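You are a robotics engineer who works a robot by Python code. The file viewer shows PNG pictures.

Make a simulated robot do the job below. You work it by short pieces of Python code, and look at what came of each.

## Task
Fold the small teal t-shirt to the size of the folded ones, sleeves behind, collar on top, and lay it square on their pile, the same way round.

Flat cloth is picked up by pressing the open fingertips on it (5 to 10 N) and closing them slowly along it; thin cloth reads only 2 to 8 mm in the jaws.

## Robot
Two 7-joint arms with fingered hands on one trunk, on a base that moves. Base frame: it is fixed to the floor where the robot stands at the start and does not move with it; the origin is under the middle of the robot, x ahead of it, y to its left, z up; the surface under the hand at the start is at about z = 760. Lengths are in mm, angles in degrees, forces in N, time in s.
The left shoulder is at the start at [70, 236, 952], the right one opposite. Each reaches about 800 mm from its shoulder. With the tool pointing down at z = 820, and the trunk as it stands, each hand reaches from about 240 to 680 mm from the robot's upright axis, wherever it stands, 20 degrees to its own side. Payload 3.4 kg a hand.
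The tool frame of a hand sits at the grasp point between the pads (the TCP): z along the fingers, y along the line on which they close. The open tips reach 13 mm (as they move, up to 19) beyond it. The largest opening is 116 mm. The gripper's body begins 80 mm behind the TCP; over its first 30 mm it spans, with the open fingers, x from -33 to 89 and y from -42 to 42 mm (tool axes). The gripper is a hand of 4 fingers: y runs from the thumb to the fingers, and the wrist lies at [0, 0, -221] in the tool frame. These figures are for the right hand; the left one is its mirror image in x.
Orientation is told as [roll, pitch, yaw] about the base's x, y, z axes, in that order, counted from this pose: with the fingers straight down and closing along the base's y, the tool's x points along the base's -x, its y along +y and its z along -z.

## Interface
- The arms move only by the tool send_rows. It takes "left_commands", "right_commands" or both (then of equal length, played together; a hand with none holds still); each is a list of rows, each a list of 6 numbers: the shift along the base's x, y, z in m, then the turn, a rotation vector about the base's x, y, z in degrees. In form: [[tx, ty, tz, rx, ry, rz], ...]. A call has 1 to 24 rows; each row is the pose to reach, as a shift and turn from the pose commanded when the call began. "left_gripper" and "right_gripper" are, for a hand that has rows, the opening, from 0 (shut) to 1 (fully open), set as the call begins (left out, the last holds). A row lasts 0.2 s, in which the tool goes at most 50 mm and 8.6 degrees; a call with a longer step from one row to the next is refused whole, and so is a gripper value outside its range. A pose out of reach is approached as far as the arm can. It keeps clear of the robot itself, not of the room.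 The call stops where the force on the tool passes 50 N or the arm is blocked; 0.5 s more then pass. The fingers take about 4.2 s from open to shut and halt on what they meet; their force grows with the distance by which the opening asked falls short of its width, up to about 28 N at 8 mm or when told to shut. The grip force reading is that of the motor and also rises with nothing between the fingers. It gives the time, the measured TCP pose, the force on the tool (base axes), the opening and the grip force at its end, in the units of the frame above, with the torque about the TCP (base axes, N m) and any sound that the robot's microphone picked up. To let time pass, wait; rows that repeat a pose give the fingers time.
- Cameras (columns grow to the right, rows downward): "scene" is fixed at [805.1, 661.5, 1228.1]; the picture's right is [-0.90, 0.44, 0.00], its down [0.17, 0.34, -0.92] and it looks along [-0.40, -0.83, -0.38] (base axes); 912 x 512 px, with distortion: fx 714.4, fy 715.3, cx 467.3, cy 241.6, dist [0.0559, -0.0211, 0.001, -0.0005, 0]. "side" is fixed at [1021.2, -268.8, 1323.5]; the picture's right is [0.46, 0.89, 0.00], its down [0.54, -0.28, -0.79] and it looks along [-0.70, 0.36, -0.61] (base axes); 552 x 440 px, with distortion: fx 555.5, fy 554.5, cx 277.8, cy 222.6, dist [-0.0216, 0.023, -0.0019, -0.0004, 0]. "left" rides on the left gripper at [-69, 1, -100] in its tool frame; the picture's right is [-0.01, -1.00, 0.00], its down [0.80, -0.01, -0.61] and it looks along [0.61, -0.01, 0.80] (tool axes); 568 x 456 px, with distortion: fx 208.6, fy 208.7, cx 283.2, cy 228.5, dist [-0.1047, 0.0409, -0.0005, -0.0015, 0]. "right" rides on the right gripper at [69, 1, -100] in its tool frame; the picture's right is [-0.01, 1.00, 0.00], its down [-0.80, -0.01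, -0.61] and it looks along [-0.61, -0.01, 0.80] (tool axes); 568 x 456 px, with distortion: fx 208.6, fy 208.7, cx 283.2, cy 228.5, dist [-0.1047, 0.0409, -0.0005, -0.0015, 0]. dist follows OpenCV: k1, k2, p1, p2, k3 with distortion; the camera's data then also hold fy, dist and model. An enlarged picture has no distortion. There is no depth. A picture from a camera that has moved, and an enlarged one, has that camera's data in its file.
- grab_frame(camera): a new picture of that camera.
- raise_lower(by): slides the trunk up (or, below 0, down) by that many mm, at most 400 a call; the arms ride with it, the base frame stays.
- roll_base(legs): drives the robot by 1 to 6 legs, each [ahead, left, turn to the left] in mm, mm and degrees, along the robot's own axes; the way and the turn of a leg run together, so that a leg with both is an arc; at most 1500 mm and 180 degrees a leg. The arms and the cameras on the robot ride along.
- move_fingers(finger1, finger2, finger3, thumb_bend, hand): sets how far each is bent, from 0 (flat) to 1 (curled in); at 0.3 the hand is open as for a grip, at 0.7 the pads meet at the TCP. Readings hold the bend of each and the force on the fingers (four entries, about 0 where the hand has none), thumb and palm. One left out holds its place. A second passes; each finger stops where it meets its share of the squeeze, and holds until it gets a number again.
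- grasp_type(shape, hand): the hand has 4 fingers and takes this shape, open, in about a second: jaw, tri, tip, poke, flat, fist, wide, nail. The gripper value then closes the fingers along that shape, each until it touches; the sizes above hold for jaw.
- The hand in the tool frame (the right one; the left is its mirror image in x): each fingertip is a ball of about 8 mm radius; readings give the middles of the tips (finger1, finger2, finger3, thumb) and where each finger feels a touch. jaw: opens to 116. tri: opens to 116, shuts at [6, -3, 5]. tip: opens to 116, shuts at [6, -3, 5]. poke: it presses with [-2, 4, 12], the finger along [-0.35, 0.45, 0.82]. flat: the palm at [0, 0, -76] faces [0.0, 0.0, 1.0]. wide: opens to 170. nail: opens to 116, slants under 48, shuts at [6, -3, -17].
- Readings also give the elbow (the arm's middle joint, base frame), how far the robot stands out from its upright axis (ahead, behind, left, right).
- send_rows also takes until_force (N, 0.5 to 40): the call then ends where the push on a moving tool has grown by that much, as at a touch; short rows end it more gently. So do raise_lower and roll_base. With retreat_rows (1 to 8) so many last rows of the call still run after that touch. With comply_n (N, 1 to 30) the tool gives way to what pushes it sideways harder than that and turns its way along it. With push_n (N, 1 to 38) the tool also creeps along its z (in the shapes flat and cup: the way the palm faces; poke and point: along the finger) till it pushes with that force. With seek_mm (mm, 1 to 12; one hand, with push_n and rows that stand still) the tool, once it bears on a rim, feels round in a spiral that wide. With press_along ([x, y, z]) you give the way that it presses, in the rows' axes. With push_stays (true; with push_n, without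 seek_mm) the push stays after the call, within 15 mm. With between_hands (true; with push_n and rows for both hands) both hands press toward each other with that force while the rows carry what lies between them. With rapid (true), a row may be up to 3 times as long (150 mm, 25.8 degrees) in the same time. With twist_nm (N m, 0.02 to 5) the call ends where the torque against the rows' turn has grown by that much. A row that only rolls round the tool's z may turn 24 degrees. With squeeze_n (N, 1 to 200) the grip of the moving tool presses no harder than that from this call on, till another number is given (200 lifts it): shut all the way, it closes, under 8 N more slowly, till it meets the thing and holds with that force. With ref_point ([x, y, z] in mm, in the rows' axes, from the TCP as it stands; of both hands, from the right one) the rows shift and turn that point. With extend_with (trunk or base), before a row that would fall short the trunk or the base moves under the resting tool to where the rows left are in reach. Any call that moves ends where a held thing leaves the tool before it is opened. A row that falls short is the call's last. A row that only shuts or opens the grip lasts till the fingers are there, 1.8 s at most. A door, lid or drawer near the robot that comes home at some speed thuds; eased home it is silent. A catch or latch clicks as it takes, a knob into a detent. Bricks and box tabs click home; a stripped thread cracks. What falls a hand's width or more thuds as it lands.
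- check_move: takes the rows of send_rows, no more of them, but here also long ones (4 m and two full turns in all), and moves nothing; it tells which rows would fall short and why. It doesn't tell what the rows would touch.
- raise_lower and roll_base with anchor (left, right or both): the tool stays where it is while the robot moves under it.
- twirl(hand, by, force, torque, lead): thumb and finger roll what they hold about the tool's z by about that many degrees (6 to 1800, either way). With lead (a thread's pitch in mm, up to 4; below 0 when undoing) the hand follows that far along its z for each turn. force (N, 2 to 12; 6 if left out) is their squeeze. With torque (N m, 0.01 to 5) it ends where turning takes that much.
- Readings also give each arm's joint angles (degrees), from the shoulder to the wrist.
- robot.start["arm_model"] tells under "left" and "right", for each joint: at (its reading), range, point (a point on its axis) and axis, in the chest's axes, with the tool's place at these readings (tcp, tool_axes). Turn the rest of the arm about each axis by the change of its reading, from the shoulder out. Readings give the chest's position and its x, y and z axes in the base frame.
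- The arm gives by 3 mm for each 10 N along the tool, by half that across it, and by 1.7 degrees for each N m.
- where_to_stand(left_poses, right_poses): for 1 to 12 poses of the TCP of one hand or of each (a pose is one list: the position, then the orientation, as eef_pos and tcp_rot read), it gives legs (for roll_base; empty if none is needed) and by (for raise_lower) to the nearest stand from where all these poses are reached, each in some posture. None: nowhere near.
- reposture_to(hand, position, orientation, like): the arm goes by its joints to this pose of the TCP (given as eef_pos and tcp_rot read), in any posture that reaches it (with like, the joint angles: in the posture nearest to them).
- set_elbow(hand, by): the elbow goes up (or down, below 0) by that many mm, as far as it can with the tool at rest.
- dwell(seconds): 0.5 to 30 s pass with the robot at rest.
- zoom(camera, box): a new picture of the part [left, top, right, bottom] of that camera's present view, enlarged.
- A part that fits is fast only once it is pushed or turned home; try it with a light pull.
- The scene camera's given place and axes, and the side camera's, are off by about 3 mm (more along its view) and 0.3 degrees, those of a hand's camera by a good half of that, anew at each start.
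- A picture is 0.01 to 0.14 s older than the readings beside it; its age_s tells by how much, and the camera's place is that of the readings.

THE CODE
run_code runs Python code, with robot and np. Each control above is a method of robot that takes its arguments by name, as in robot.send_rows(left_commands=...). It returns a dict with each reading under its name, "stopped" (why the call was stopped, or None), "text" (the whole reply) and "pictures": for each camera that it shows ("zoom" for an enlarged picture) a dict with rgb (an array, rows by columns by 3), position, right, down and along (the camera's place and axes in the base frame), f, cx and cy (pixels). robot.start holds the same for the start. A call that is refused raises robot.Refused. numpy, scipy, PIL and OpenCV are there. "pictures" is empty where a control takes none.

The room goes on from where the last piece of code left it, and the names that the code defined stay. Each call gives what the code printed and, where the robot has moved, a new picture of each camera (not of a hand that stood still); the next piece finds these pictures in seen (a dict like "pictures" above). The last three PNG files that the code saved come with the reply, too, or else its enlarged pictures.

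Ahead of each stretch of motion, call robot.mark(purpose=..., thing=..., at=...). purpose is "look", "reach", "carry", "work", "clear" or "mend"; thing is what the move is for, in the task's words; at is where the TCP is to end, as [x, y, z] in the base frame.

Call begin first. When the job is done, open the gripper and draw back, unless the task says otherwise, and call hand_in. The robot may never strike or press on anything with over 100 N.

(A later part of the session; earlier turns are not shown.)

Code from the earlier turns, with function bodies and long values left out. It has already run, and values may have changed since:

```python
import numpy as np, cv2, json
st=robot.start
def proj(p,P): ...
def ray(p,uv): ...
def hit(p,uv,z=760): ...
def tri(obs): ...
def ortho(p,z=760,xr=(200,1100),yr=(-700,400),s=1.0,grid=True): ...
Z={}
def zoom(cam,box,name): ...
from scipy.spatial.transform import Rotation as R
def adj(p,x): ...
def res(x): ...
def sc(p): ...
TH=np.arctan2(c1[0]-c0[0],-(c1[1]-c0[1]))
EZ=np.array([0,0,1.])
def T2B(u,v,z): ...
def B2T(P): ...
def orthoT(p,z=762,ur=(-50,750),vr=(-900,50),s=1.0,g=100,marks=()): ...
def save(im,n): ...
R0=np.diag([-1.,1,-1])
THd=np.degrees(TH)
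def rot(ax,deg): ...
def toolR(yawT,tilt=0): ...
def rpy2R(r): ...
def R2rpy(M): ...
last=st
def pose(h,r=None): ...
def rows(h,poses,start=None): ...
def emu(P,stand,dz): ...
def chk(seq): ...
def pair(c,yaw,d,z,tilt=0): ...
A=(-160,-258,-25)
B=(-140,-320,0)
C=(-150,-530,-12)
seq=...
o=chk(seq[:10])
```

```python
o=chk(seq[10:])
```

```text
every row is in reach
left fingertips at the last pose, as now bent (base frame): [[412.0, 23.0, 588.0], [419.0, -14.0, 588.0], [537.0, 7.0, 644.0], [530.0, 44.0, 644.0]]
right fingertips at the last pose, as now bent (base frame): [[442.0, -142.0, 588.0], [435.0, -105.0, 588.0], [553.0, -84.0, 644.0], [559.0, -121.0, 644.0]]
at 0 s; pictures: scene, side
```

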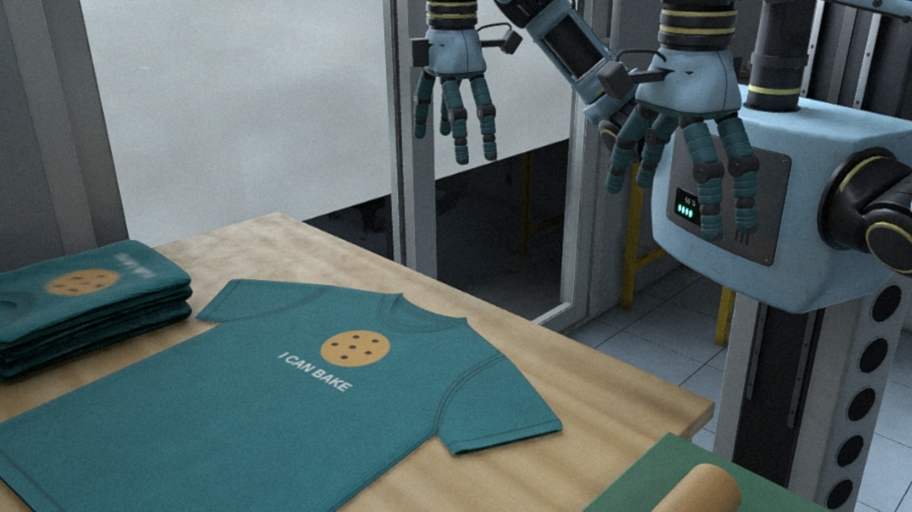

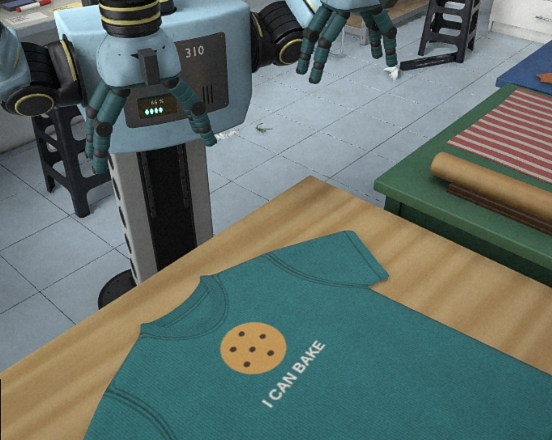

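```python
def brief(r):
    print('t',r['time'],'stopped',r['stopped'],'base',r.get('robot x, y, heading'),'chest',r.get('chest position'))
    for h in ('left','right'):
        if h+'_eef_pos' in r:
            print(h,'T',B2T(r[h+'_eef_pos']),'rot',r[h+'_tcp_rot'],'F',r[h+'_contact_force'],'w',r[h+'_width'],'g',r[h+'_grip_force'],'\n    tips',r.get(h+'_fingertips'),'ff',r.get(h+'_finger forces'),'\n    q',r.get(h+'_joint angles'))
def standT(r=None):
    x,y,hd=(r or last)['robot x, y, heading']; t=B2T([x,y,0]); return t[0],t[1],hd-THd
robot.mark(purpose='reach',thing='small teal t-shirt',at=[float(v) for v in T2B(125,-277,775)])
last=robot.roll_base(legs=[[70,-85,0],[147,-16,-4.7]])
print(last['text']); print(standT())
```

```text
time: 2.7
left_eef_pos: [599.0, 49.3, 1007.2]
left_tcp_rot: [0.0, 0.1, -4.7]
left_contact_force: [-0.2, -0.4, 0.0]
left_wrist_torque: [0.05, -0.03, -0.01]
left_width: 116.0
left_grip_force: 0.1
left_shape: jaw
left_bend: [0.3, 0.3, 0.3, 0.3]
left_finger forces: [0.0, 0.1, 0.0, 0.0, 0.1, 0.0]
left_fingertips: [[-19.8, 66.3, 4.6], [18.7, 66.0, 4.9], [18.8, -66.4, 5.9], [-19.0, -66.1, 4.7]]
left_joint angles: [155.7, 43.8, -117.5, 102.3, -42.4, 102.7, -37.6]
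left_elbow: [421.0, 284.0, 1142.0]
right_eef_pos: [644.6, -278.1, 994.2]
right_tcp_rot: [0.0, 0.2, -4.7]
right_contact_force: [-0.1, -0.5, 0.2]
right_wrist_torque: [0.1, -0.02, 0.01]
right_width: 116.0
right_grip_force: 0.0
right_shape: jaw
right_bend: [0.3, 0.3, 0.3, 0.3]
right_finger forces: [0.0, 0.1, 0.1, 0.0, 0.1, 0.0]
right_fingertips: [[18.9, 65.9, 4.5], [-19.2, 65.8, 5.2], [-18.0, -66.2, 4.6], [19.3, -65.5, 4.4]]
right_joint angles: [146.5, 27.8, -119.1, 85.3, -42.6, 97.6, 137.6]
right_elbow: [410.0, -466.0, 1156.0]
trunk travel left (down, up): [-459.0, 481.0]
robot x, y, heading: [217.0, -110.4, -4.7]
stands out: [490.0, 260.0, 480.0, 420.0]
chest position: [220.4, -108.0, 951.8]
chest axes: [[0.9966, -0.0829, -0.0031], [0.0829, 0.9966, -0.0002], [0.0031, -0.0001, 1.0]]
(np.float64(-159.64936302701764), np.float64(-259.1690747445184), np.float64(-24.97470921365806))
at 3 s; pictures: scene, right, left, side
```

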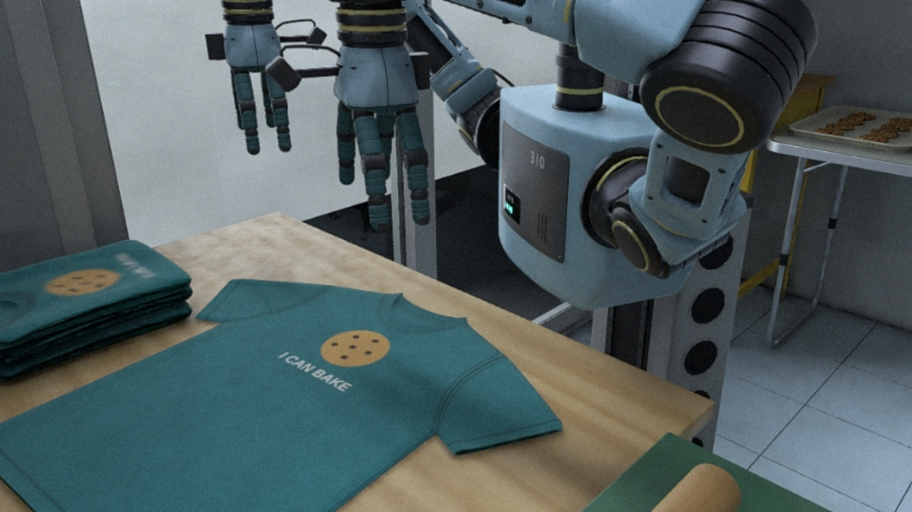

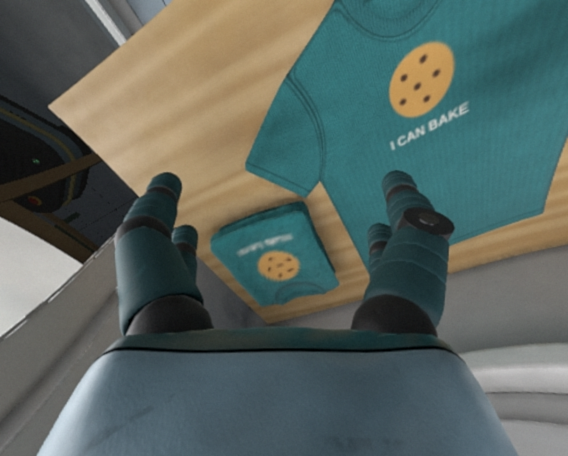

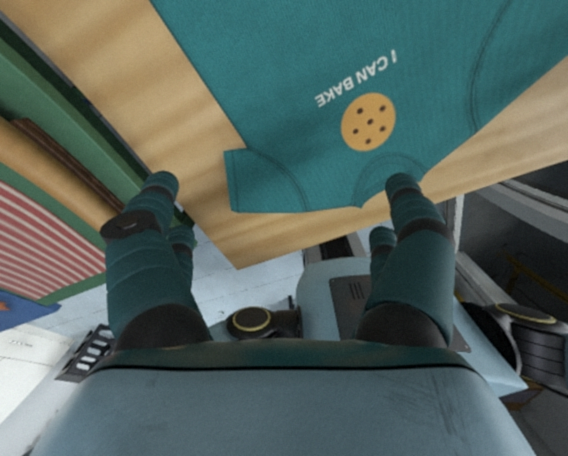

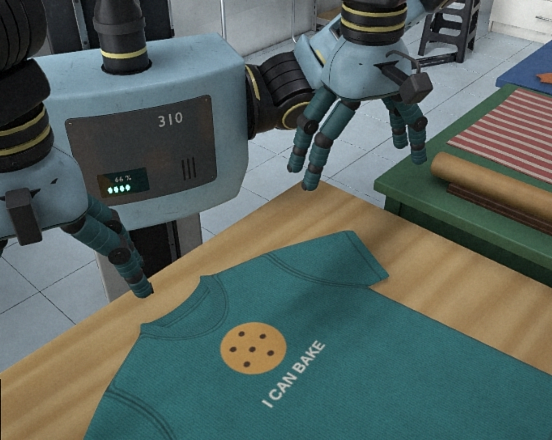

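```python
S1=dict(seen)
p=robot.zoom(camera='right',box=[195,185,355,320])['pictures']['zoom'];Z['pile1']=p;save(p['rgb'],'pile1')
save(orthoT(p,815,(230,600),(-830,-530),2.5,50),'a')
save(np.hstack([orthoT(S1['right'],762,(0,680),(-700,-50),1.2,50),orthoT(S1['left'],762,(0,680),(-600,0),1.2,50)]),'b')
```

```text
at 3 s; pictures: pile1.png, a.png, b.png
```

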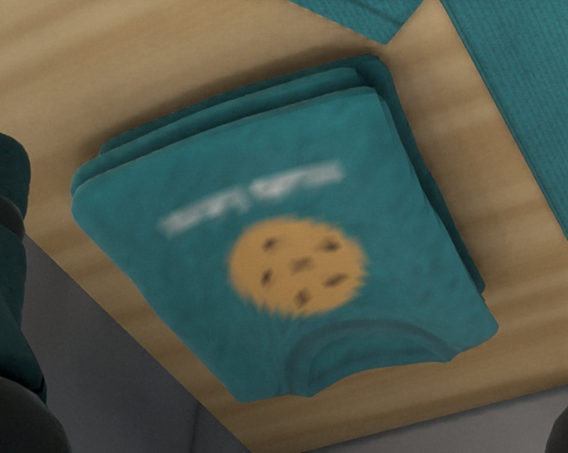

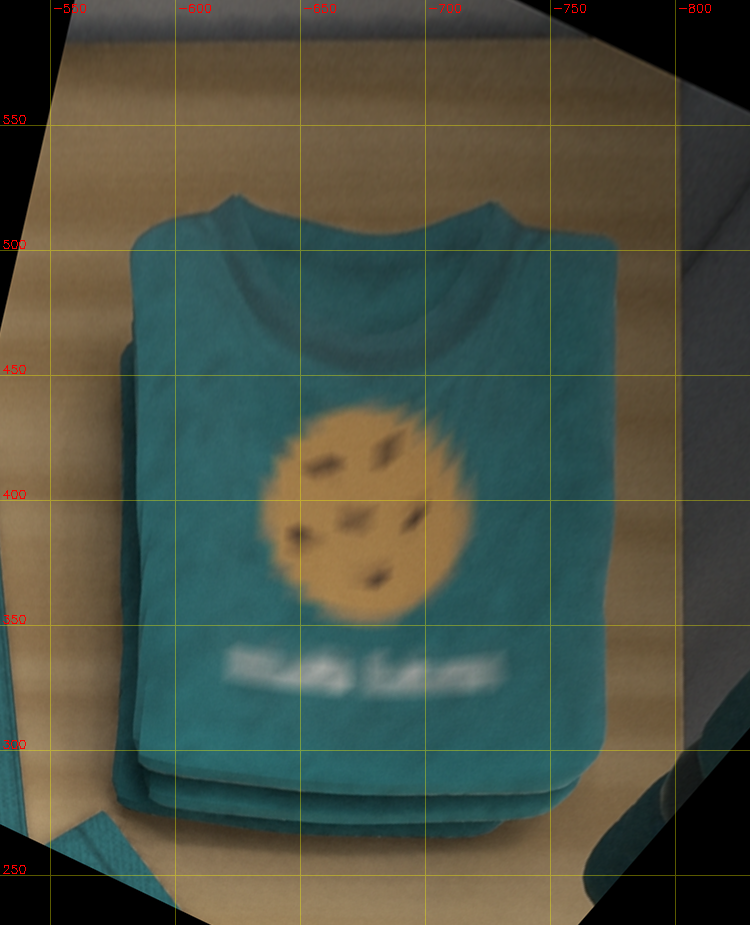

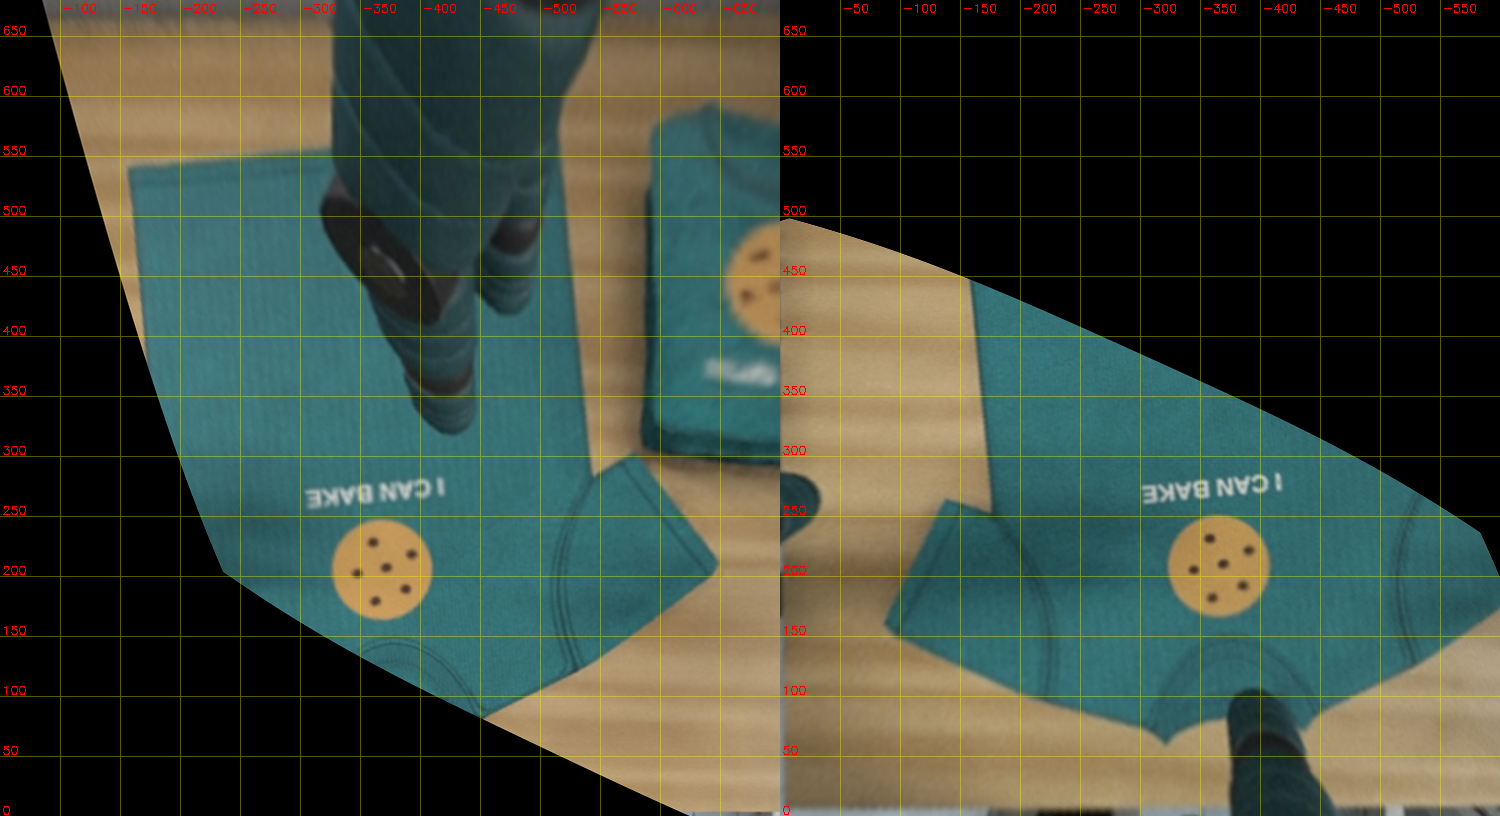

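```python
from scipy.spatial.transform import Slerp
from scipy.interpolate import CubicSpline, PchipInterpolator
def ease(n,a=0.25):
    t=(np.arange(n*20)+.5)/(n*20); v=np.minimum(1,np.minimum(t,1-t)/a) if a>0 else np.ones_like(t)
    s=np.cumsum(v);s/=s[-1];return s[19::20]
def spline(way,ts,s):
    P=PchipInterpolator(ts,np.array([w[0] for w in way]))(s)
    M=Slerp(ts,R.from_matrix([w[1] for w in way]))(np.clip(s,ts[0],ts[-1])).as_matrix()
    return list(zip(P,M))
def steps(rw):
    a=np.vstack([np.zeros(6),rw]);Q=R.from_rotvec(a[:,3:],degrees=True)
    return round(np.linalg.norm(np.diff(a[:,:3],axis=0),axis=1).max()*1000,1),round(np.degrees((Q[1:]*Q[:-1].inv()).magnitude()).max(),1)
def go(L=None,Rr=None,dry=False,**kw):
    global last
    a={}
    if L is not None: a['left_commands']=rows('left',L)
    if Rr is not None: a['right_commands']=rows('right',Rr)
    print('max steps',[steps(v) for v in a.values()])
    if dry:
        o=robot.check_move(**a);print(o['text'].split('\n')[0:4]);return 'every row is in reach' in o['text']
    r=robot.send_rows(**a,**kw); last={**last,**r}; brief(last); return r
YS=5.1
P1=(124,-275.2);P2=(515.5,-240.2)
Mt=toolR(YS)
s=ease(14)
l0=pose('left');r0=pose('right')
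L=spline([l0,(T2B(470,-240,900),toolR(YS-3)),(T2B(*P2,805),Mt)],[0,.68,1],s)
Rr=spline([r0,(T2B(133,-325,900),toolR(YS-3)),(T2B(*P1,805),Mt)],[0,.7,1],s)
if go(L,Rr,dry=True):
    robot.mark(purpose='reach',thing='small teal t-shirt',at=[float(v) for v in T2B(*P1,778)])
    go(L,Rr,left_gripper=0.52,right_gripper=0.52)
```

```text
max steps [(np.float64(36.7), np.float64(3.8)), (np.float64(39.2), np.float64(3.7))]
['every row is in reach', 'left fingertips at the last pose, as now bent (base frame): [[831.0, 209.0, 801.0], [796.0, 193.0, 801.0], [853.0, 73.0, 801.0], [887.0, 90.0, 801.0]]', 'right fingertips at the last pose, as now bent (base frame): [[441.0, 24.0, 801.0], [476.0, 41.0, 801.0], [532.0, -79.0, 801.0], [498.0, -95.0, 801.0]]']
max steps [(np.float64(36.7), np.float64(3.8)), (np.float64(39.2), np.float64(3.7))]
t 6.6 stopped None base [217.1, -110.4, -4.7] chest [220.2, -106.9, 952.5]
left T [ 514.2 -239.6  805.7] rot [-0.2, -0.1, 25.4] F [-0.2, 0.0, 0.6] w 60.1 g 0.0 
    tips [[-18.4, 37.5, 5.1], [18.6, 38.8, 4.6], [19.6, -39.0, 5.5], [-19.5, -38.3, 4.0]] ff [0.0, 0.1, 0.0, 0.0, 0.1, 0.0] 
    q [114.1, 31.9, -123.8, 55.4, -61.8, 85.4, -43.5]
right T [ 122.3 -274.6  806. ] rot [0.0, -0.2, 25.1] F [0.3, 0.3, 0.4] w 59.1 g 0.2 
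    tips [[18.9, 38.4, 4.6], [-19.1, 36.8, 5.2], [-19.2, -37.7, 5.3], [18.8, -37.8, 3.8]] ff [0.1, 0.0, 0.1, 0.1, 0.0, 0.0] 
    q [140.6, -6.9, -107.3, 106.0, -41.5, 61.3, 151.8]
at 7 s; pictures: scene, right, left, side
```

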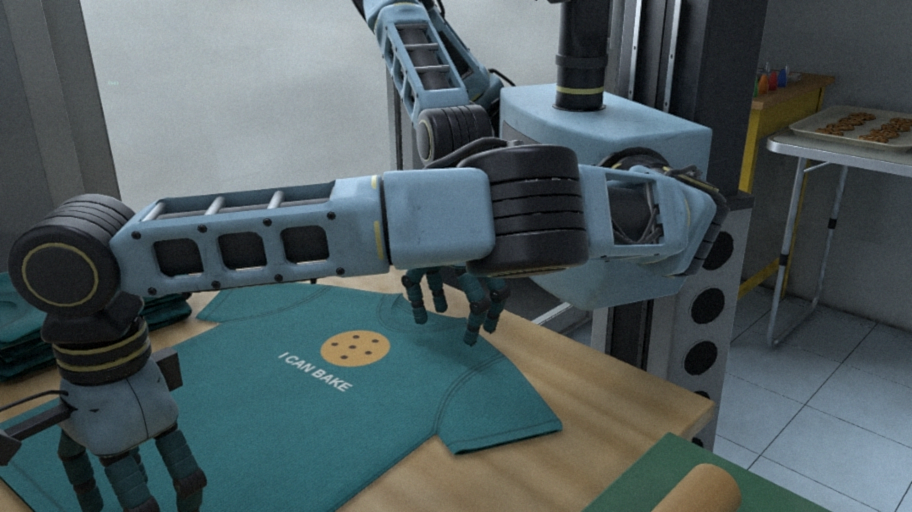

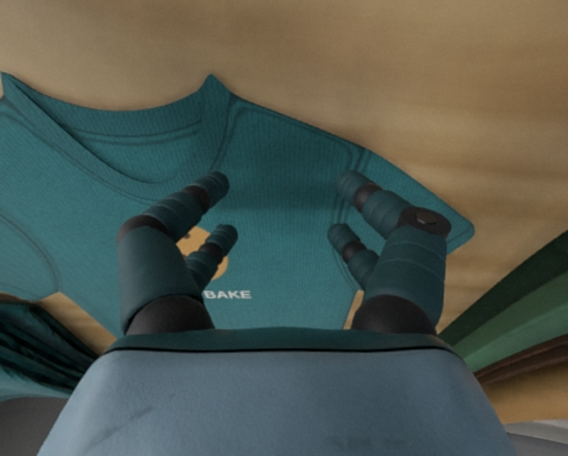

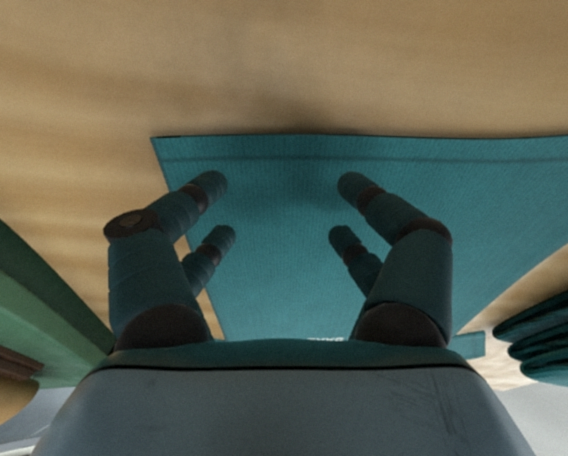

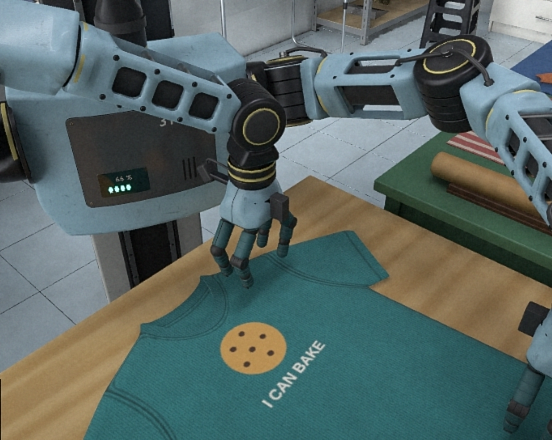

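```python
S2=dict(seen)
def tipsT(h,r=None):
    p,M=pose(h,r); return B2T(np.array([p+M@np.array(t) for t in (r or last)[h+'_fingertips']]))
save(np.hstack([orthoT(S2['left'],762,(420,600),(-340,-130),3.3,20,tipsT('left')),orthoT(S2['right'],762,(30,210),(-400,-190),3.3,20,tipsT('right'))]),'a')
print(tipsT('left'),tipsT('right'))
```

```text
[[ 529.2 -200.6  800.5]
 [ 492.2 -202.6  800.9]
 [ 498.2 -280.2  800.3]
 [ 537.  -276.   801.9]] [[ 100.2 -237.9  801.3]
 [ 138.2 -236.3  800.9]
 [ 144.6 -310.6  800.8]
 [ 106.7 -313.9  802.1]]
at 7 s; pictures: a.png
```

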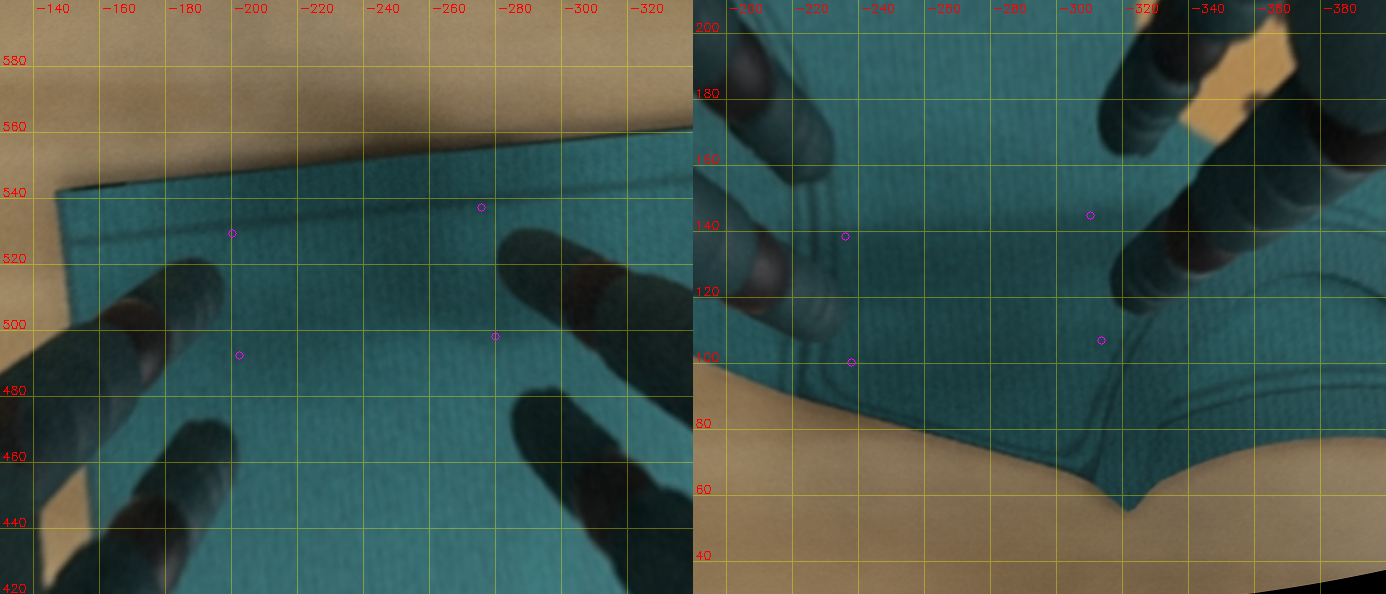

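```python
P1=(123.5,-273);P2=(516,-236)
s=ease(4)
L=spline([pose('left'),(T2B(*P2,779),Mt)],[0,1],s);Rr=spline([pose('right'),(T2B(*P1,779),Mt)],[0,1],s)
go(L,Rr)
still=lambda n:[[0,0,0,0,0,0]]*n
def raw(**kw):
    global last
    r=robot.send_rows(**kw); last={**last,**r}; brief(last); return r
r=raw(left_commands=still(6),right_commands=still(6),push_n=7)
print(r['text'])
```

```text
max steps [(np.float64(9.0), np.float64(0.1)), (np.float64(9.0), np.float64(0.1))]
t 7.8 stopped None base [217.1, -110.4, -4.7] chest [220.4, -106.8, 952.5]
left T [ 515.4 -236.   778.8] rot [0.2, 0.4, 25.5] F [-0.3, -0.1, 0.2] w 60.1 g 0.1 
    tips [[-18.4, 37.5, 5.1], [18.6, 38.8, 4.6], [19.6, -39.0, 5.5], [-19.5, -38.3, 4.0]] ff [0.1, 0.0, 0.0, 0.0, 0.1, 0.0] 
    q [111.5, 32.5, -124.1, 55.8, -62.5, 83.2, -43.6]
right T [ 123.4 -272.7  779. ] rot [-0.1, 0.1, 25.7] F [-0.4, 0.0, 0.5] w 59.1 g 0.1 
    tips [[18.9, 38.4, 4.6], [-19.1, 36.8, 5.2], [-19.2, -37.7, 5.3], [18.8, -37.8, 3.8]] ff [0.0, 0.0, 0.1, 0.0, 0.0, 0.0] 
    q [138.9, -9.5, -109.7, 106.5, -43.3, 57.7, 152.3]
t 9.7 stopped None base [217.1, -110.4, -4.6] chest [218.6, -107.3, 952.6]
left T [ 515.3 -236.   775.4] rot [0.0, 0.1, 25.5] F [-0.2, 0.5, 9.1] w 60.5 g 0.1 
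    tips [[-18.4, 37.5, 5.1], [19.0, 37.8, 3.9], [19.7, -38.2, 4.1], [-18.9, -38.4, 4.5]] ff [0.0, 0.0, 0.0, 0.0, 0.1, 0.0] 
    q [111.0, 32.6, -124.1, 55.9, -62.8, 82.4, -43.6]
right T [ 123.3 -272.7  774.6] rot [-0.1, 0.0, 25.6] F [0.4, 0.7, 8.0] w 59.5 g 0.1 
    tips [[19.3, 37.9, 3.7], [-19.4, 37.7, 4.1], [-19.2, -37.7, 5.3], [19.2, -38.4, 5.3]] ff [0.1, 0.0, 0.0, 0.0, 0.0, 0.0] 
    q [138.5, -10.1, -110.3, 106.2, -43.5, 57.1, 152.3]
time: 9.7
left_eef_pos: [842.1, 145.2, 775.4]
left_tcp_rot: [0.0, 0.1, 25.5]
left_contact_force: [-0.2, 0.5, 9.1]
left_mean force: [-0.77, 0.26, 5.17]
left_wrist_torque: [0.06, -0.21, 0.01]
left_width: 60.5
left_grip_force: 0.1
left_shape: jaw
left_bend: [0.49, 0.49, 0.49, 0.5]
left_finger forces: [0.0, 0.0, 0.0, 0.0, 0.1, 0.0]
left_fingertips: [[-18.4, 37.5, 5.1], [19.0, 37.8, 3.9], [19.7, -38.2, 4.1], [-18.9, -38.4, 4.5]]
left_joint angles: [111.0, 32.6, -124.1, 55.9, -62.8, 82.4, -43.6]
left_elbow: [549.0, 229.0, 1025.0]
right_eef_pos: [487.1, -25.0, 774.6]
right_tcp_rot: [-0.1, 0.0, 25.6]
right_contact_force: [0.4, 0.7, 8.0]
right_mean force: [0.33, 0.19, 5.2]
right_wrist_torque: [-0.08, 0.02, 0.0]
right_width: 59.5
right_grip_force: 0.1
right_shape: jaw
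right_bend: [0.49, 0.49, 0.49, 0.5]
right_finger forces: [0.1, 0.0, 0.0, 0.0, 0.0, 0.0]
right_fingertips: [[19.3, 37.9, 3.7], [-19.4, 37.7, 4.1], [-19.2, -37.7, 5.3], [19.2, -38.4, 5.3]]
right_joint angles: [138.5, -10.1, -110.3, 106.2, -43.5, 57.1, 152.3]
right_elbow: [456.0, -290.0, 1144.0]
left joints allow a turn about the tool's z of: [130.0, -220.0]
right joints allow a turn about the tool's z of: [30.0, -340.0]
trunk travel left (down, up): [-459.0, 481.0]
robot x, y, heading: [217.1, -110.4, -4.6]
stands out: [690.0, 260.0, 440.0, 300.0]
chest position: [218.6, -107.3, 952.6]
chest axes: [[0.9966, -0.0828, -0.001], [0.0828, 0.9966, -0.0007], [0.0011, 0.0006, 1.0]]
at 10 s; pictures: scene, right, left, side
```

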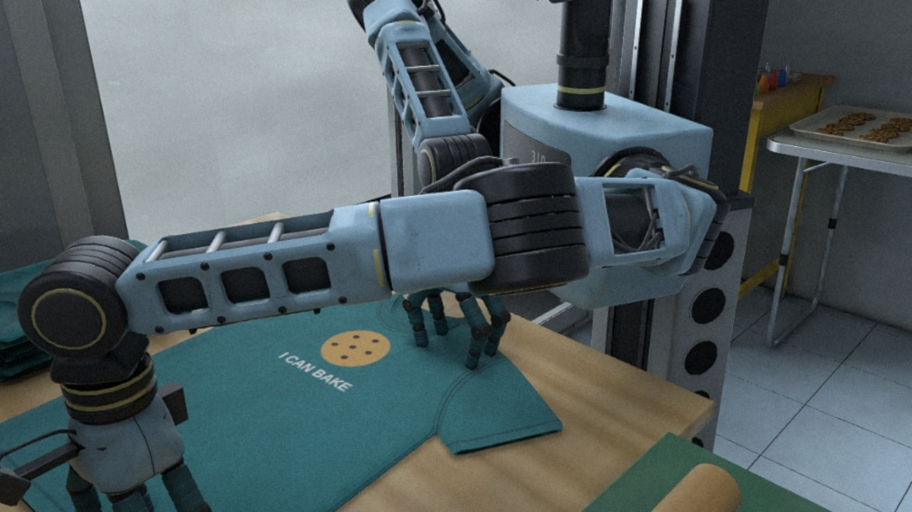

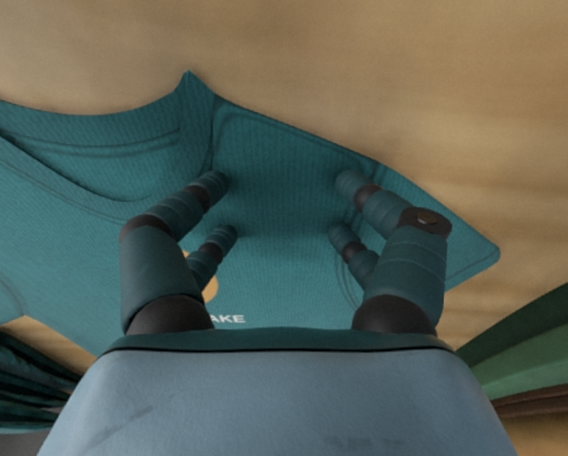

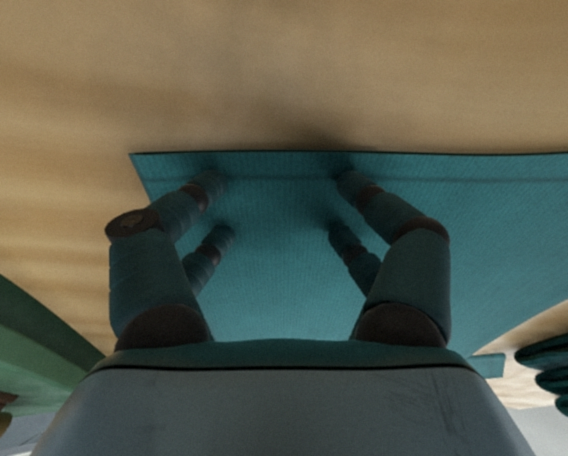

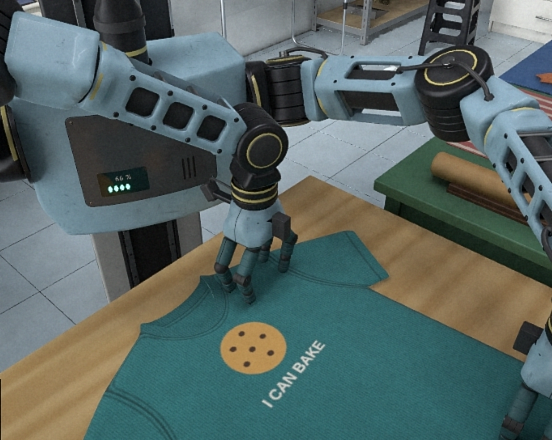

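```python
r=raw(left_commands=still(13),right_commands=still(13),push_n=7,left_gripper=0,right_gripper=0)
zoom('left',[150,90,420,306],'a');zoom('right',[150,70,420,286],'b')
```

```text
t 15.9 stopped None base [217.1, -110.4, -4.6] chest [218.8, -107.5, 952.6]
left T [ 515.  -236.3  776.7] rot [0.0, 0.0, 25.5] F [-0.6, -1.8, 6.6] w 0.0 g 27.5 
    tips [[-19.4, 10.5, 4.7], [19.2, 7.3, 5.3], [19.0, -9.9, 5.0], [-18.4, -6.2, 5.9]] ff [0.0, 0.0, 0.0, 0.0, 0.0, 0.1] 
    q [111.1, 32.6, -124.0, 56.1, -62.9, 82.5, -43.4]
right T [ 122.8 -273.1  774.2] rot [0.1, 0.2, 25.6] F [0.9, 0.4, 7.2] w 1.0 g 28.1 
    tips [[18.9, 17.4, 4.2], [-19.2, 20.4, 2.9], [-19.2, 4.1, 0.3], [18.3, 0.8, 3.8]] ff [0.0, 0.1, 0.0, 0.0, 0.1, 0.0] 
    q [138.3, -9.8, -110.3, 106.4, -43.5, 56.9, 152.2]
at 16 s; pictures: scene, right, left, side, a.png, b.png
```

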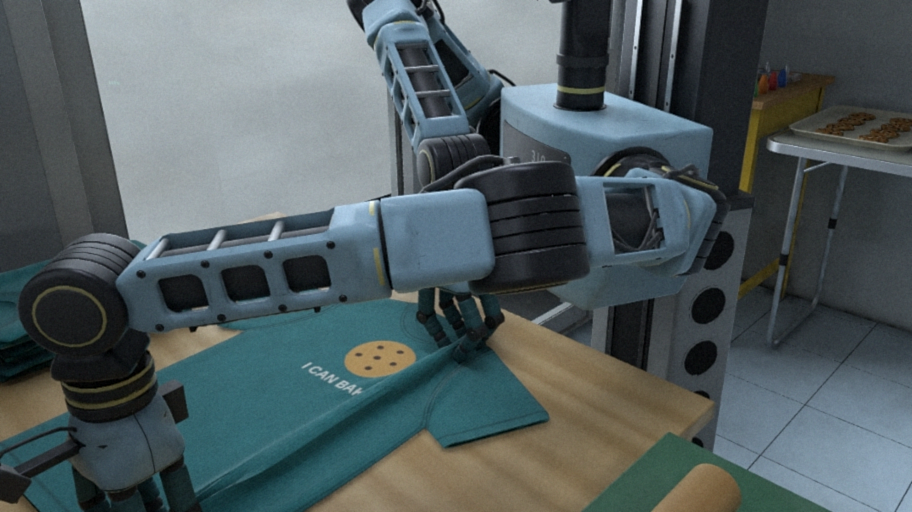

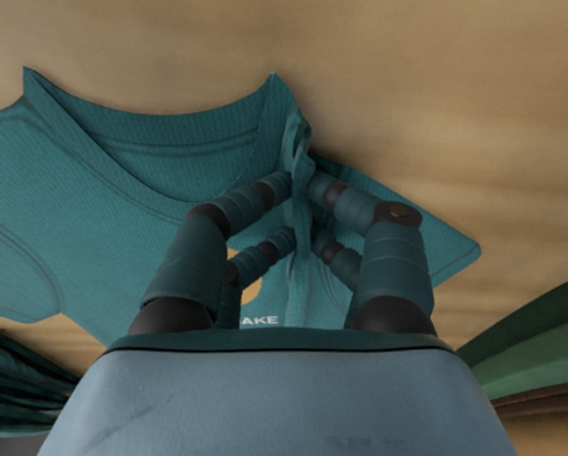

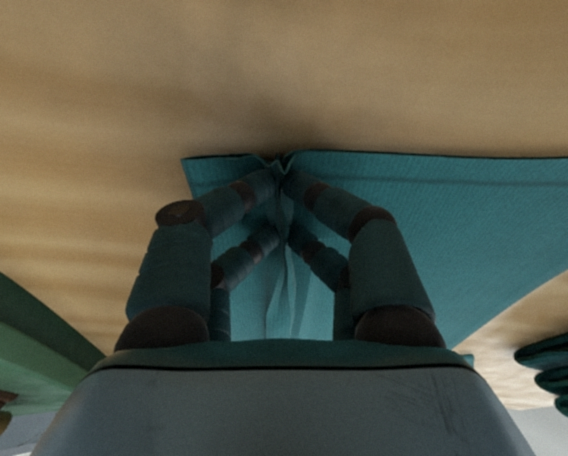

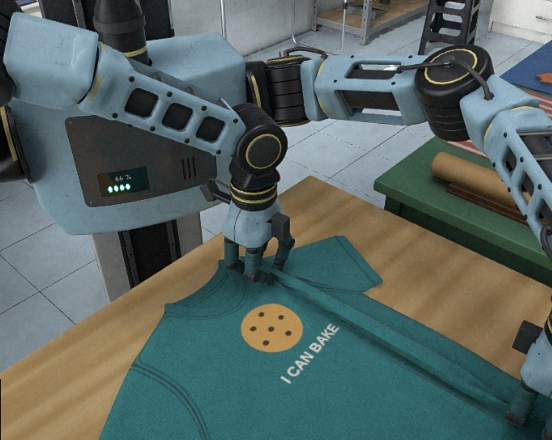

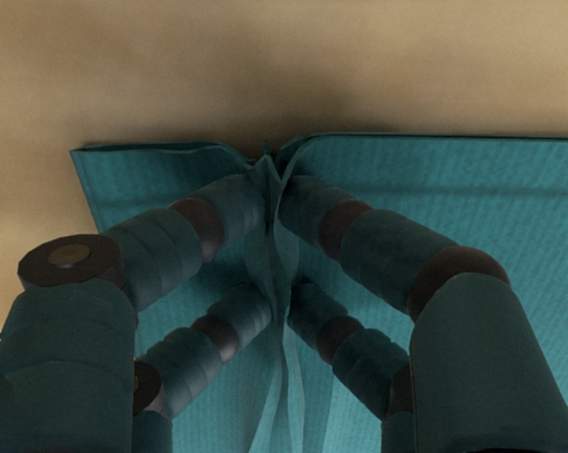

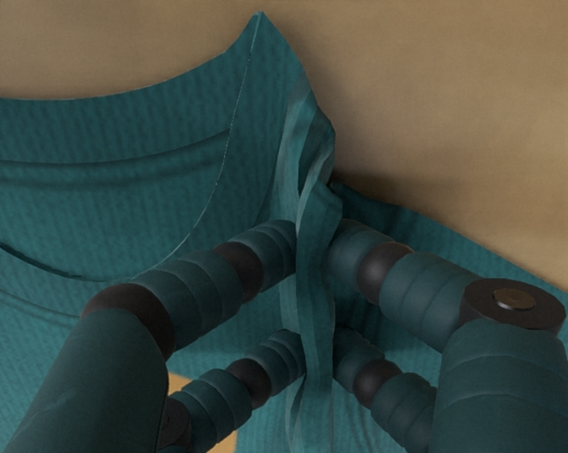

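```python
robot.mark(purpose='work',thing='small teal t-shirt: fold the first side and sleeve behind',at=[float(v) for v in T2B(225,-485,780)])
s=ease(7)
l0=pose('left');r0=pose('right')
L=spline([l0,(T2B(517,-250,880),Mt)],[0,1],s);Rr=spline([r0,(T2B(124.5,-287,880),Mt)],[0,1],s)
go(L,Rr)
zoom('left',[130,60,440,308],'a');zoom('right',[130,60,440,308],'b')
```

```text
max steps [(np.float64(19.9), np.float64(0.0)), (np.float64(20.3), np.float64(0.1))]
t 17.7 stopped None base [217.1, -110.4, -4.7] chest [220.3, -107.1, 952.5]
left T [ 517.7 -249.6  876.6] rot [0.1, 0.2, 25.5] F [-0.7, 0.1, -0.3] w 0.0 g 28.3 
    tips [[-19.4, 10.5, 4.7], [19.2, 7.3, 5.3], [19.0, -9.9, 5.0], [-18.4, -6.2, 5.9]] ff [0.0, 0.1, 0.1, 0.0, 0.1, 0.0] 
    q [116.2, 25.0, -119.9, 41.7, -61.2, 96.2, -47.7]
right T [ 125.2 -286.9  877.9] rot [-0.1, 0.1, 25.6] F [0.5, -0.3, -0.2] w 1.0 g 27.8 
    tips [[18.9, 17.4, 4.2], [-19.2, 20.4, 2.9], [-19.2, 4.1, 0.3], [18.3, 0.8, 3.8]] ff [0.0, 0.0, 0.0, 0.0, 0.0, 0.0] 
    q [143.9, -1.0, -102.5, 101.6, -36.9, 72.5, 147.0]
at 18 s; pictures: scene, right, left, side, a.png, b.png
```

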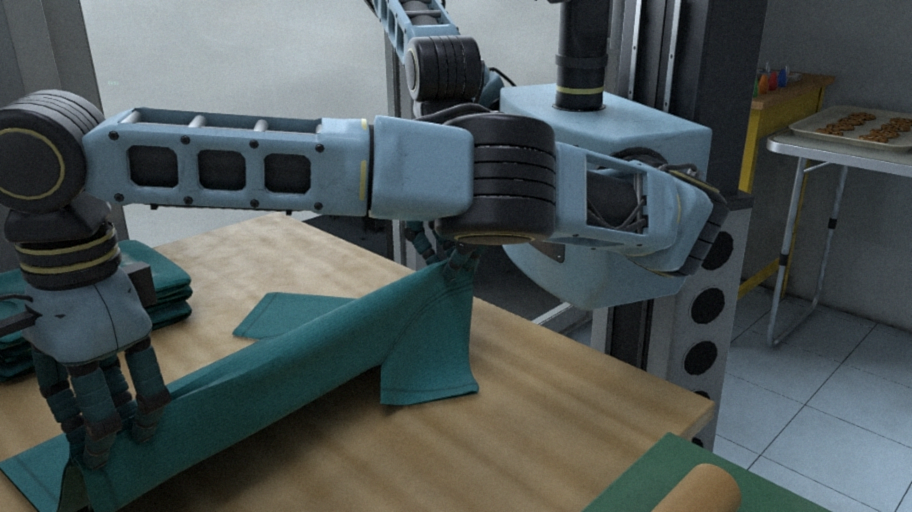

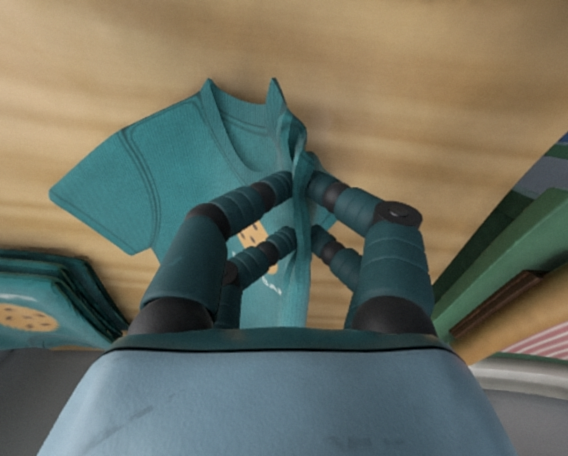

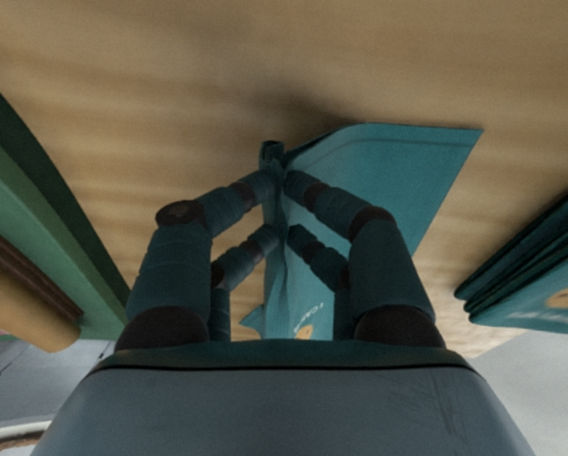

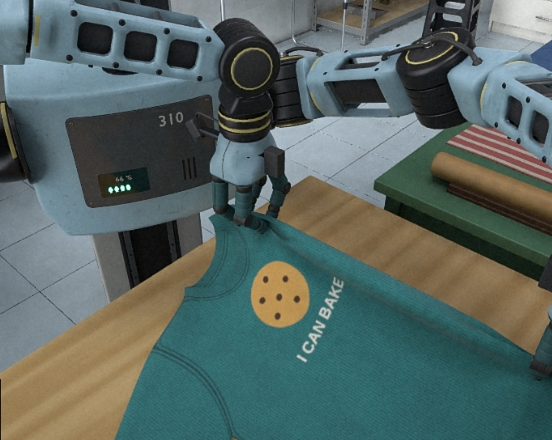

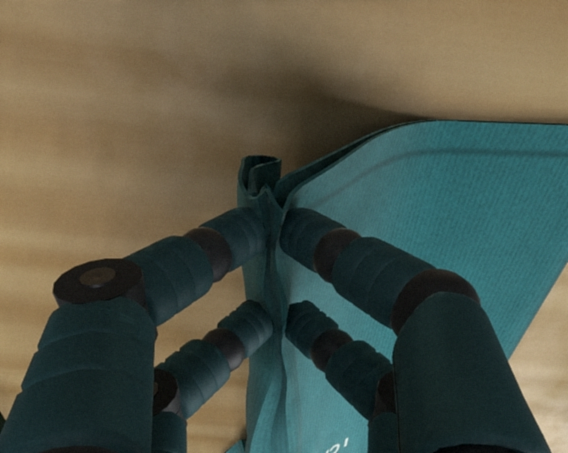

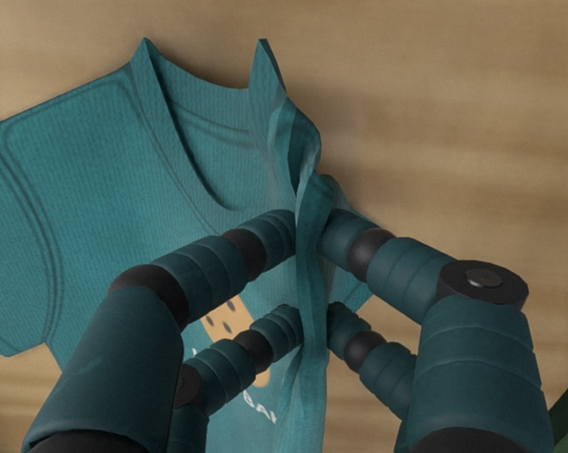

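```python
zoom('scene',[0,380,235,512],'a');zoom('left',[240,120,340,200],'b');zoom('scene',[130,230,550,466],'c')
```

```text
at 18 s; pictures: a.png, b.png, c.png
```

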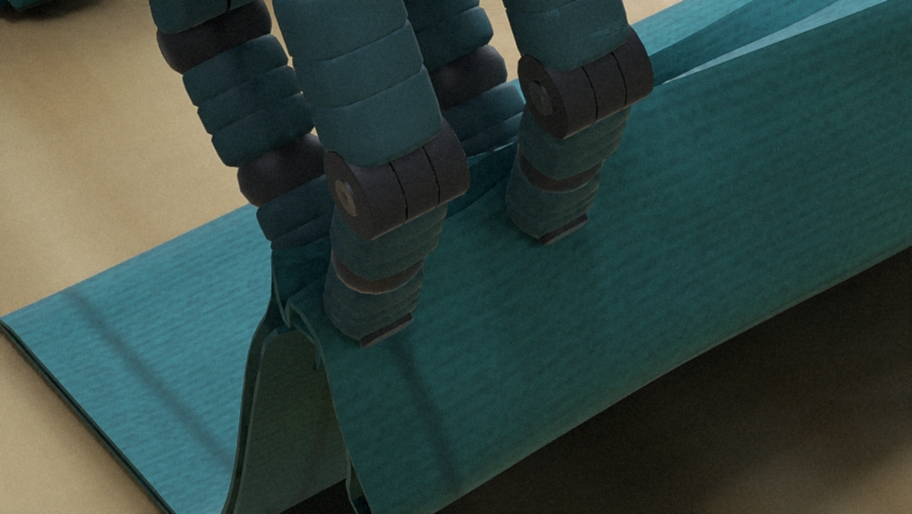

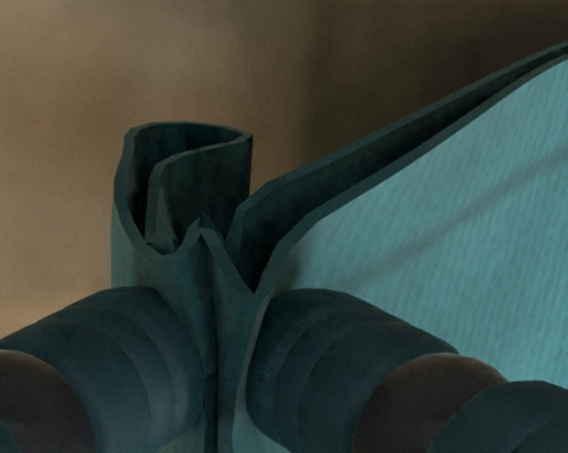

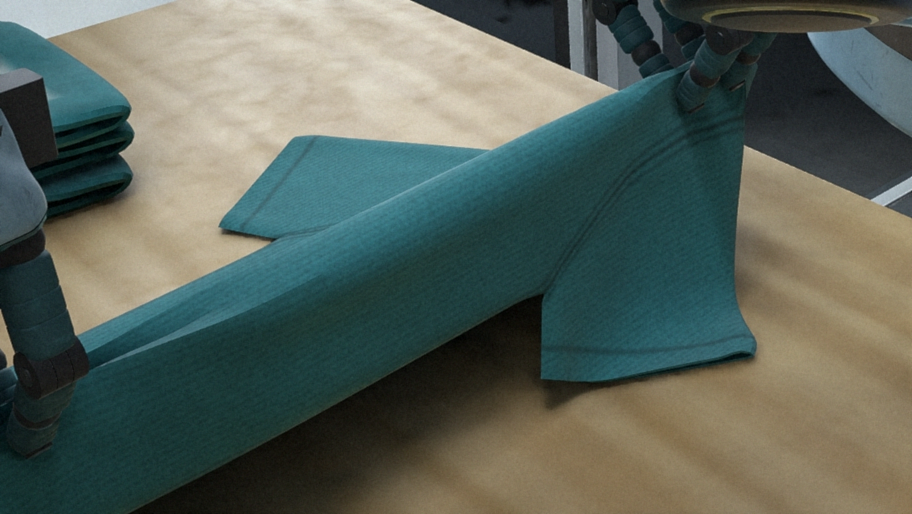

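```python
def drive(u,v,hd):
    global last
    u0,v0,h0=standT(); dth=hd-h0; d=rot(EZ,-(h0+dth/2))@np.array([u-u0,v-v0,0])
    k=1 if abs(dth)<1e-3 else np.radians(dth)/(2*np.sin(np.radians(dth)/2))
    r=robot.roll_base(legs=[[float(d[0]*k),float(d[1]*k),float(dth)]]); last={**last,**r}; brief(last); print(standT()); return r
r=robot.raise_lower(by=255); last={**last,**r}; brief(last)
if r['stopped'] is None: r=drive(-140,-320,0)
```

```text
t 21.4 stopped None base [217.1, -110.4, -4.7] chest [221.0, -106.7, 1207.2]
left T [ 518.7 -249.4 1130.5] rot [0.1, 0.1, 25.5] F [-1.1, -1.1, -0.2] w 0.0 g 27.7 
    tips [[-19.4, 10.5, 4.7], [19.2, 7.3, 5.3], [19.0, -9.9, 5.0], [-18.4, -6.2, 5.9]] ff [0.1, 0.1, 0.0, 0.0, 0.1, 0.1] 
    q [116.6, 24.8, -121.5, 41.8, -60.0, 95.7, -47.9]
right T [ 125.9 -286.3 1131. ] rot [-0.1, 0.1, 25.6] F [0.4, 0.6, -0.6] w 1.0 g 28.1 
    tips [[18.9, 17.4, 4.2], [-19.2, 20.4, 2.9], [-19.2, 4.1, 0.3], [18.3, 0.8, 3.8]] ff [0.0, 0.0, 0.1, 0.0, 0.0, 0.0] 
    q [144.0, -1.2, -102.7, 101.6, -36.9, 72.3, 147.0]
t 23.5 stopped None base [256.3, -161.5, 20.3] chest [260.0, -156.6, 1207.1]
left T [ 471.1  -25.8 1132. ] rot [0.1, 0.1, 50.4] F [-0.8, -0.8, -0.5] w 0.0 g 28.3 
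    tips [[-19.4, 10.5, 4.7], [19.2, 7.3, 5.3], [19.0, -9.9, 5.0], [-16.3, -6.7, 5.2]] ff [0.0, 0.0, 0.0, 0.1, 0.1, 0.1] 
    q [116.8, 24.9, -121.4, 41.9, -60.0, 95.8, -48.0]
right T [ 130.9 -225.5 1132.5] rot [-0.1, 0.1, 50.6] F [0.5, 0.6, 0.1] w 1.0 g 27.8 
    tips [[18.9, 17.4, 4.2], [-19.2, 20.4, 2.9], [-19.2, 4.1, 0.3], [19.0, 1.1, 4.0]] ff [0.1, 0.1, 0.0, 0.0, 0.0, 0.1] 
    q [144.1, -1.1, -102.6, 101.6, -36.8, 72.4, 147.1]
(np.float64(-140.49156820447186), np.float64(-320.7213200125607), np.float64(0.02529078634194093))
at 24 s; pictures: scene, right, left, side
```

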